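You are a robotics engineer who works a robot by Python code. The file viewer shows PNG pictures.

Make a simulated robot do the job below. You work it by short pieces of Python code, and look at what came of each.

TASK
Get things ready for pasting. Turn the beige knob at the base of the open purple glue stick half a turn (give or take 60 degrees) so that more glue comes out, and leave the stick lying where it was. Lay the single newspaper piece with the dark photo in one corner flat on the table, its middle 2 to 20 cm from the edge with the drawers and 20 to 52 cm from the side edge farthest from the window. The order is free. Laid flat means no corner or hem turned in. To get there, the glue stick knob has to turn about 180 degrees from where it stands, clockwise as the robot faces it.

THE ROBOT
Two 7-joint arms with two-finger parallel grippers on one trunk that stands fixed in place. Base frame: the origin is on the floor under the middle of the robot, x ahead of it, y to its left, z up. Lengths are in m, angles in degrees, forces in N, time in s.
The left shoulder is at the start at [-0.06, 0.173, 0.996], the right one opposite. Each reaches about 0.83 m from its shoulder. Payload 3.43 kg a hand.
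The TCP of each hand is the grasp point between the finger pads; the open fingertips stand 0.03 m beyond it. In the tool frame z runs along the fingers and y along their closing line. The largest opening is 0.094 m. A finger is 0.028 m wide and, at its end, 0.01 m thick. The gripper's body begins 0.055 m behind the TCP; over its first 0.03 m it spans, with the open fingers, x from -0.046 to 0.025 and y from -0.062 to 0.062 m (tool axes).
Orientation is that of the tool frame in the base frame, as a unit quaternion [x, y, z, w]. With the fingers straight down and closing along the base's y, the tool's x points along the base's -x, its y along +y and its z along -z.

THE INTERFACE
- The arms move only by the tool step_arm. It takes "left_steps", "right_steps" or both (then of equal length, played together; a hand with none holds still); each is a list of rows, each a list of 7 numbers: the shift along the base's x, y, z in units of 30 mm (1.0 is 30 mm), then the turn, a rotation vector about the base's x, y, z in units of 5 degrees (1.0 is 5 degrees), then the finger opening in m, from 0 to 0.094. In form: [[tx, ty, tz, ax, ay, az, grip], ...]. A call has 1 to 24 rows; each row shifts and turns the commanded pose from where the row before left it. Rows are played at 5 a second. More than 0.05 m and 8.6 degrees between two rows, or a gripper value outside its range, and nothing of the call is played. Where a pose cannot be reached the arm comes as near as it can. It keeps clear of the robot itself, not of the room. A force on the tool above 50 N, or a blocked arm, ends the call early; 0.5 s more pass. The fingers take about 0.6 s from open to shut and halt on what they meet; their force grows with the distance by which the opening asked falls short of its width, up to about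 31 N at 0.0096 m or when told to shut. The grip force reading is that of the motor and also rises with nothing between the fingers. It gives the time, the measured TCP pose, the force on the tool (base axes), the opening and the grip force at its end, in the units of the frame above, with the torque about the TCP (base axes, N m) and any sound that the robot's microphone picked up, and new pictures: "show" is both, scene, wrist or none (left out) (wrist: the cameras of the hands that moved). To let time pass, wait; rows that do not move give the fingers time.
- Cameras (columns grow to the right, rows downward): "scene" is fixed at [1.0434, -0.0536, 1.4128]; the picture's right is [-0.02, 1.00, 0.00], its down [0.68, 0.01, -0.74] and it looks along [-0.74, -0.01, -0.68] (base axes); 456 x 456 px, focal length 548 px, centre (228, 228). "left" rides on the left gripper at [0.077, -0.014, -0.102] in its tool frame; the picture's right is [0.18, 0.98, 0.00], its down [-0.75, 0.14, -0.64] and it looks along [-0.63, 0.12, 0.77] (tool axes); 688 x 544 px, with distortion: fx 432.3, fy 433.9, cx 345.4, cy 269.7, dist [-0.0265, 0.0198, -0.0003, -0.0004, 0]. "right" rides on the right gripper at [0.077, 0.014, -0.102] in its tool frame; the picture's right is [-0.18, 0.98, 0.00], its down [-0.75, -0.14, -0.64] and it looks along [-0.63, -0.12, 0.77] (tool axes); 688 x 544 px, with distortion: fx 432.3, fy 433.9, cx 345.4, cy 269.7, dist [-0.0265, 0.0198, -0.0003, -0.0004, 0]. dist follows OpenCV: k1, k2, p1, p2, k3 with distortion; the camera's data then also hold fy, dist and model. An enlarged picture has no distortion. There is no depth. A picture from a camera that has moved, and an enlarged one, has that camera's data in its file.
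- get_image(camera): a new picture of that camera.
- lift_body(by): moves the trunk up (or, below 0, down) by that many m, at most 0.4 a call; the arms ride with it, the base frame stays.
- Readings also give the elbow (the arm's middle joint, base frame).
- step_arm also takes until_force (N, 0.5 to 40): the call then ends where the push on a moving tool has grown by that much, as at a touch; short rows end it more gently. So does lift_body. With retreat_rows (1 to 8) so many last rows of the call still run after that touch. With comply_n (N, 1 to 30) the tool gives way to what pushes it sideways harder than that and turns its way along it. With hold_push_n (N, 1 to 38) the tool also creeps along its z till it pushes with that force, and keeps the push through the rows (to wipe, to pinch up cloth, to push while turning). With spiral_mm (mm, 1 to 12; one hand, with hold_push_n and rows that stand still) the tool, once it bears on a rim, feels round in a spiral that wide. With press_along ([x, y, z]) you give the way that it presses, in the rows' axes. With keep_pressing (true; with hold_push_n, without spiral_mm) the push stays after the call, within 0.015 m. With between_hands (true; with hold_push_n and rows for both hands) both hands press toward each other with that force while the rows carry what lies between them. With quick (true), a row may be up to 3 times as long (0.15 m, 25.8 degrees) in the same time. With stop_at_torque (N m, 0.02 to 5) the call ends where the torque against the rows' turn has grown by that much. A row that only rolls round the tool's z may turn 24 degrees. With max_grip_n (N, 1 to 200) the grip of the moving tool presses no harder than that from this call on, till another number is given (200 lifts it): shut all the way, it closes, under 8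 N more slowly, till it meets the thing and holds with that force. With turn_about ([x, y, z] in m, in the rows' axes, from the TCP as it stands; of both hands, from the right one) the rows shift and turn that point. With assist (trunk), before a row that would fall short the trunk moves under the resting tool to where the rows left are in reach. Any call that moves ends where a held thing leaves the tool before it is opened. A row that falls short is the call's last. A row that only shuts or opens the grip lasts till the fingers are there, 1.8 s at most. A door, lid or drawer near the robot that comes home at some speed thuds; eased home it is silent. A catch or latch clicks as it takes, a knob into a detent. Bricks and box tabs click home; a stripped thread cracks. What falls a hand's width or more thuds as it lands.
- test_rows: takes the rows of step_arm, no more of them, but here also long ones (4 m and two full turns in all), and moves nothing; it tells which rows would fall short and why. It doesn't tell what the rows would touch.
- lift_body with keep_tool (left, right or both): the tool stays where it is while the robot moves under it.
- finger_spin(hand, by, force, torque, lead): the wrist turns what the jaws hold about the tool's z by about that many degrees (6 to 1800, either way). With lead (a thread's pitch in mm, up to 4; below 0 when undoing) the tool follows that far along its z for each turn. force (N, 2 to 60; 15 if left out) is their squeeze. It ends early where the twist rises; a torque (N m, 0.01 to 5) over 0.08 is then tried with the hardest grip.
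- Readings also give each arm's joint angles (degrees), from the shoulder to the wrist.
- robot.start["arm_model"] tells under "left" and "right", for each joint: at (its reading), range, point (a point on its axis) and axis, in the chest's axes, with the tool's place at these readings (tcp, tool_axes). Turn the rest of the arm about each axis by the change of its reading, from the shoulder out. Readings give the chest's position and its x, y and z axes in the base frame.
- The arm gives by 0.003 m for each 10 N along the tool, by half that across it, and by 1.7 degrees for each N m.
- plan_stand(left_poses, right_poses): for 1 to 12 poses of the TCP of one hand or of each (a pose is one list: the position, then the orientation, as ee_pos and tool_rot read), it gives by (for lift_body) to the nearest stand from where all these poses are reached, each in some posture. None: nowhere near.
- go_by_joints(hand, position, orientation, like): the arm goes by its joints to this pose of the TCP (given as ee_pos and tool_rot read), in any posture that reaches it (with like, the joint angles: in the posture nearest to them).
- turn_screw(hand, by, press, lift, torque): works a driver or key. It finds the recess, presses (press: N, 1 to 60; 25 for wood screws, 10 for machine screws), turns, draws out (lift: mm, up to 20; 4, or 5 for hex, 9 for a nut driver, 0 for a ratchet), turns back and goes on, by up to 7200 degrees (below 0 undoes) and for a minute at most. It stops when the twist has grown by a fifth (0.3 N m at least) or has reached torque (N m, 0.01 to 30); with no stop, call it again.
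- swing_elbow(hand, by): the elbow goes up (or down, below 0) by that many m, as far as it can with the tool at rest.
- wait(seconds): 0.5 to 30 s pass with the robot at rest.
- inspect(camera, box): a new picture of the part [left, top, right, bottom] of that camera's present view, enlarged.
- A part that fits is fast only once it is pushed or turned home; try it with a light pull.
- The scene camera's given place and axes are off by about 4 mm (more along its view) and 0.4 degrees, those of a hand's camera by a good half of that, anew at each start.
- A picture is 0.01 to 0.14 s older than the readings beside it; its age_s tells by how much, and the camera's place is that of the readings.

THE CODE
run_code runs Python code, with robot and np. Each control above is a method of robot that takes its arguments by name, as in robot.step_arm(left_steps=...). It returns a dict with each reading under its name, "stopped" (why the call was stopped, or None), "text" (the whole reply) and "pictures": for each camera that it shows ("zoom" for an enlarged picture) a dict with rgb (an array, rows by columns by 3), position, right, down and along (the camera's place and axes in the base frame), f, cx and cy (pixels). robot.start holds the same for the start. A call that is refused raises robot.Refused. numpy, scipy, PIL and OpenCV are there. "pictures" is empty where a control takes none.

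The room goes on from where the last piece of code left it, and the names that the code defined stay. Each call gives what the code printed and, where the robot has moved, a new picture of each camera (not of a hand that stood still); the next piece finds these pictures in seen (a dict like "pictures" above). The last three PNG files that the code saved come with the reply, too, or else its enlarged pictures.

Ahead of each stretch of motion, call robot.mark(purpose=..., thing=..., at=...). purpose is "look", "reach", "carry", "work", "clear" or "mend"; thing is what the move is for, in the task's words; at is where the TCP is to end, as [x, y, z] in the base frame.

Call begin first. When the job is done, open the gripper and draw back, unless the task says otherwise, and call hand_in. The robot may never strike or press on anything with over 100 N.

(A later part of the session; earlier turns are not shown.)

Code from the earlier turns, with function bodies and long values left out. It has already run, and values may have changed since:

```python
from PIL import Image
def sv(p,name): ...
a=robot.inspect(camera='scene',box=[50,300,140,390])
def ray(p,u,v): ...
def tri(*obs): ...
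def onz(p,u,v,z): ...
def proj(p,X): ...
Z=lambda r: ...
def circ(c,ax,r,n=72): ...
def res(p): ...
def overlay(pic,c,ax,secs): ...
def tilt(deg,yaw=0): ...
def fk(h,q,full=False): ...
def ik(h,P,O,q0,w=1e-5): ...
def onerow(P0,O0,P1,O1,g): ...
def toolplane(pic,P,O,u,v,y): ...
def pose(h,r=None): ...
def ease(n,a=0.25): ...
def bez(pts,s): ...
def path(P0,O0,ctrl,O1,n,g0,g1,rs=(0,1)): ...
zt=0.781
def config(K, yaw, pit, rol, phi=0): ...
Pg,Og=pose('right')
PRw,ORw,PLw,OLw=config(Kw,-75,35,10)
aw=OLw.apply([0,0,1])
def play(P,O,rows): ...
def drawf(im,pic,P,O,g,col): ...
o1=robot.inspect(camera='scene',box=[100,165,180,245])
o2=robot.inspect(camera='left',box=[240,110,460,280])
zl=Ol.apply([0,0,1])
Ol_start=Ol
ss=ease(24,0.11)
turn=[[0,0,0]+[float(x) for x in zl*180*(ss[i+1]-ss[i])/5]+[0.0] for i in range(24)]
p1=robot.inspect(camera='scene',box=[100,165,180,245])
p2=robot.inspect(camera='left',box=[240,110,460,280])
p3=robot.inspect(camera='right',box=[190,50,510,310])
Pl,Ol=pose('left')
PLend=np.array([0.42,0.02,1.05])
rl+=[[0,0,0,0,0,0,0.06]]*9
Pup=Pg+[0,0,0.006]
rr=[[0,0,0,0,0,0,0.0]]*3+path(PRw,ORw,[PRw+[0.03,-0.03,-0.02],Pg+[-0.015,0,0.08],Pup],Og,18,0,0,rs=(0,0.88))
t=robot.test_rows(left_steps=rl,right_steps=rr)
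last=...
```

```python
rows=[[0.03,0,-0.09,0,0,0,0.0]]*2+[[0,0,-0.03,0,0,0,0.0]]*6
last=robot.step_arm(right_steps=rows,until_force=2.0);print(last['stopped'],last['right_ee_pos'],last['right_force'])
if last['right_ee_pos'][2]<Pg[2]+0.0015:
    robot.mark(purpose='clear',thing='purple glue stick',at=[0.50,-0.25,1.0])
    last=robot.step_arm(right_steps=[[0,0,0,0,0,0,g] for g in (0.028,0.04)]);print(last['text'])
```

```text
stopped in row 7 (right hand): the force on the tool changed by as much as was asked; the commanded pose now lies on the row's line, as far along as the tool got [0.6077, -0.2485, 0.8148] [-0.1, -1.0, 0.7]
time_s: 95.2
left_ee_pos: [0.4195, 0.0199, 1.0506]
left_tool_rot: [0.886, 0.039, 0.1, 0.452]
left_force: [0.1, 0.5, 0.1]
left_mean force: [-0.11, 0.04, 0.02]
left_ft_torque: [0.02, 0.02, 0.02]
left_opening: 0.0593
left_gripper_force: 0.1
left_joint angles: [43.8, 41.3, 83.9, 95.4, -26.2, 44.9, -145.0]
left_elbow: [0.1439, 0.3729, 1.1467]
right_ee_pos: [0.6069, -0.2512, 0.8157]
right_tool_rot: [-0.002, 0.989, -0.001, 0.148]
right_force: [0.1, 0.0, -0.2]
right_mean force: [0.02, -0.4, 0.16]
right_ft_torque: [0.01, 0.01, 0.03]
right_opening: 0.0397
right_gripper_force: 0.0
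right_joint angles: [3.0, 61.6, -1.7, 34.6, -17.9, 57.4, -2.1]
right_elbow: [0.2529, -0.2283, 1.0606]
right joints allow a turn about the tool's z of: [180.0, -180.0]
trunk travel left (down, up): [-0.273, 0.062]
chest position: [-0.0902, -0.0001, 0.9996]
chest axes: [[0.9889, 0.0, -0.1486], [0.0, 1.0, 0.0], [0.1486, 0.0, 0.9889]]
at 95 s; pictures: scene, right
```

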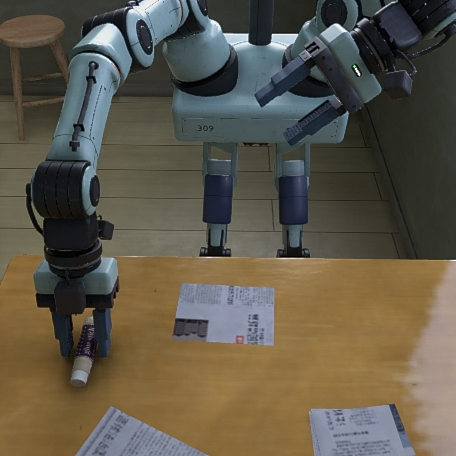

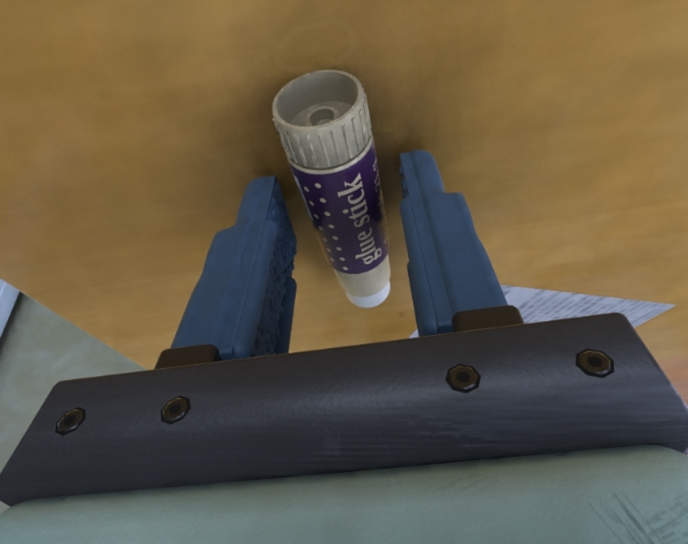

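```python
Pr,Or=pose('right')
rows=path(Pr,Or,[Pr+[-0.03,0,0.11],[0.50,-0.25,1.0]],Or,11,0.045,0.09)
last=robot.step_arm(right_steps=rows);print(last['stopped'],last['right_ee_pos'])
f1=robot.inspect(camera='scene',box=[50,300,140,390])
Image.fromarray(np.hstack([Z(a)['rgb'],Z(f1)['rgb']]).astype('uint8')).save('a.png')
f2=robot.inspect(camera='scene',box=[160,250,290,380]);sv(Z(f2),'b.png')
```

```text
max step 0.02640619947461069 0.0
None [0.5011, -0.2495, 0.9988]
at 101 s; pictures: scene, right, a.png, b.png
```

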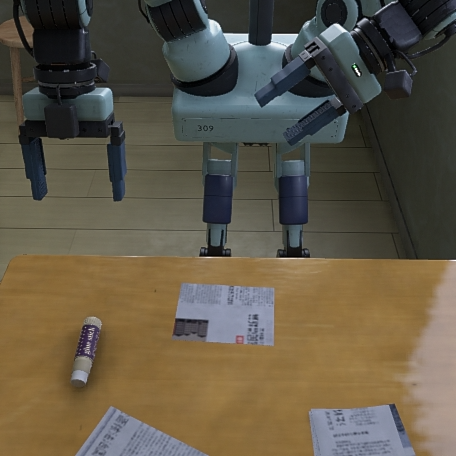

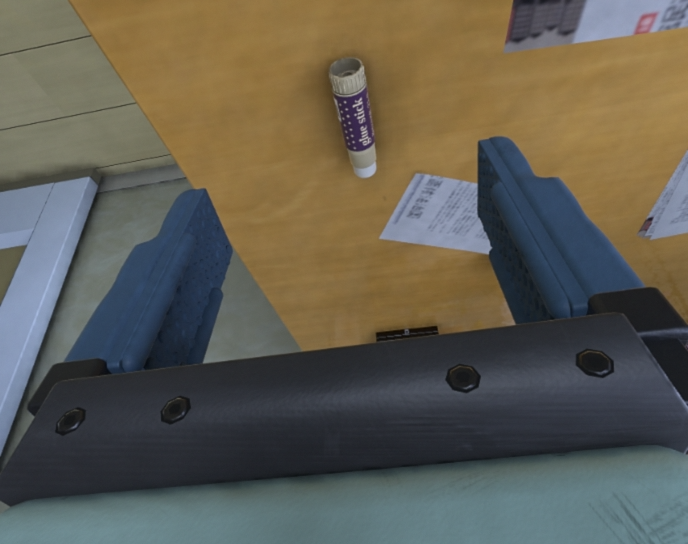

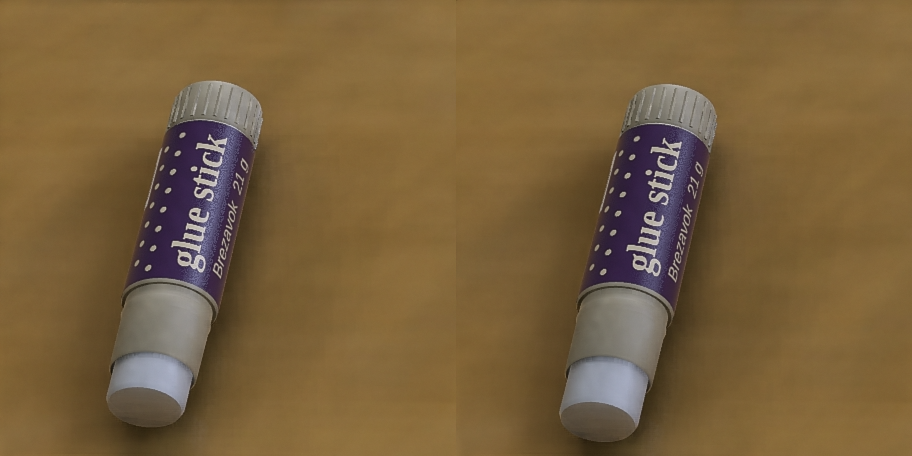

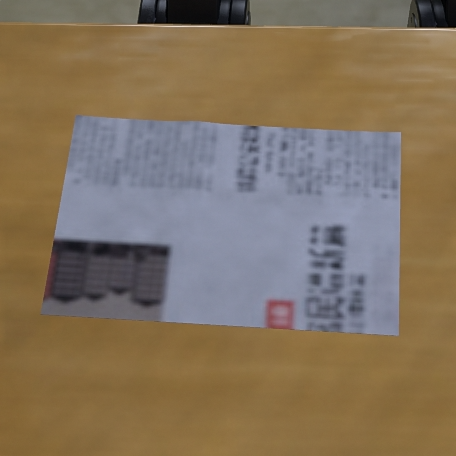

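```python
pc=np.array([onz(Z(f2),*q,zt) for q in [(76,115),(401,132),(399,335),(41,314)]]);m=pc.mean(0)
print(m,np.linalg.norm(pc-np.roll(pc,1,0),axis=1),'from drawer edge',m[0]-0.425,'sides',m[1]+0.413,0.39-m[1])
print('stick shift',onz(Z(f1),680-456,143,0.805)-onz(Z(a),227,139,0.805))
```

```text
[ 0.5378 -0.0664  0.781 ] [0.1059 0.1422 0.106  0.1422] from drawer edge 0.11280478172120595 sides 0.3465612873367882 0.4564387126632118
stick shift [ 0.0013 -0.0005  0.    ]
at 101 s; pictures: none, as the robot has not moved
```

Request:
hand_in()

```text
Handed in.
```

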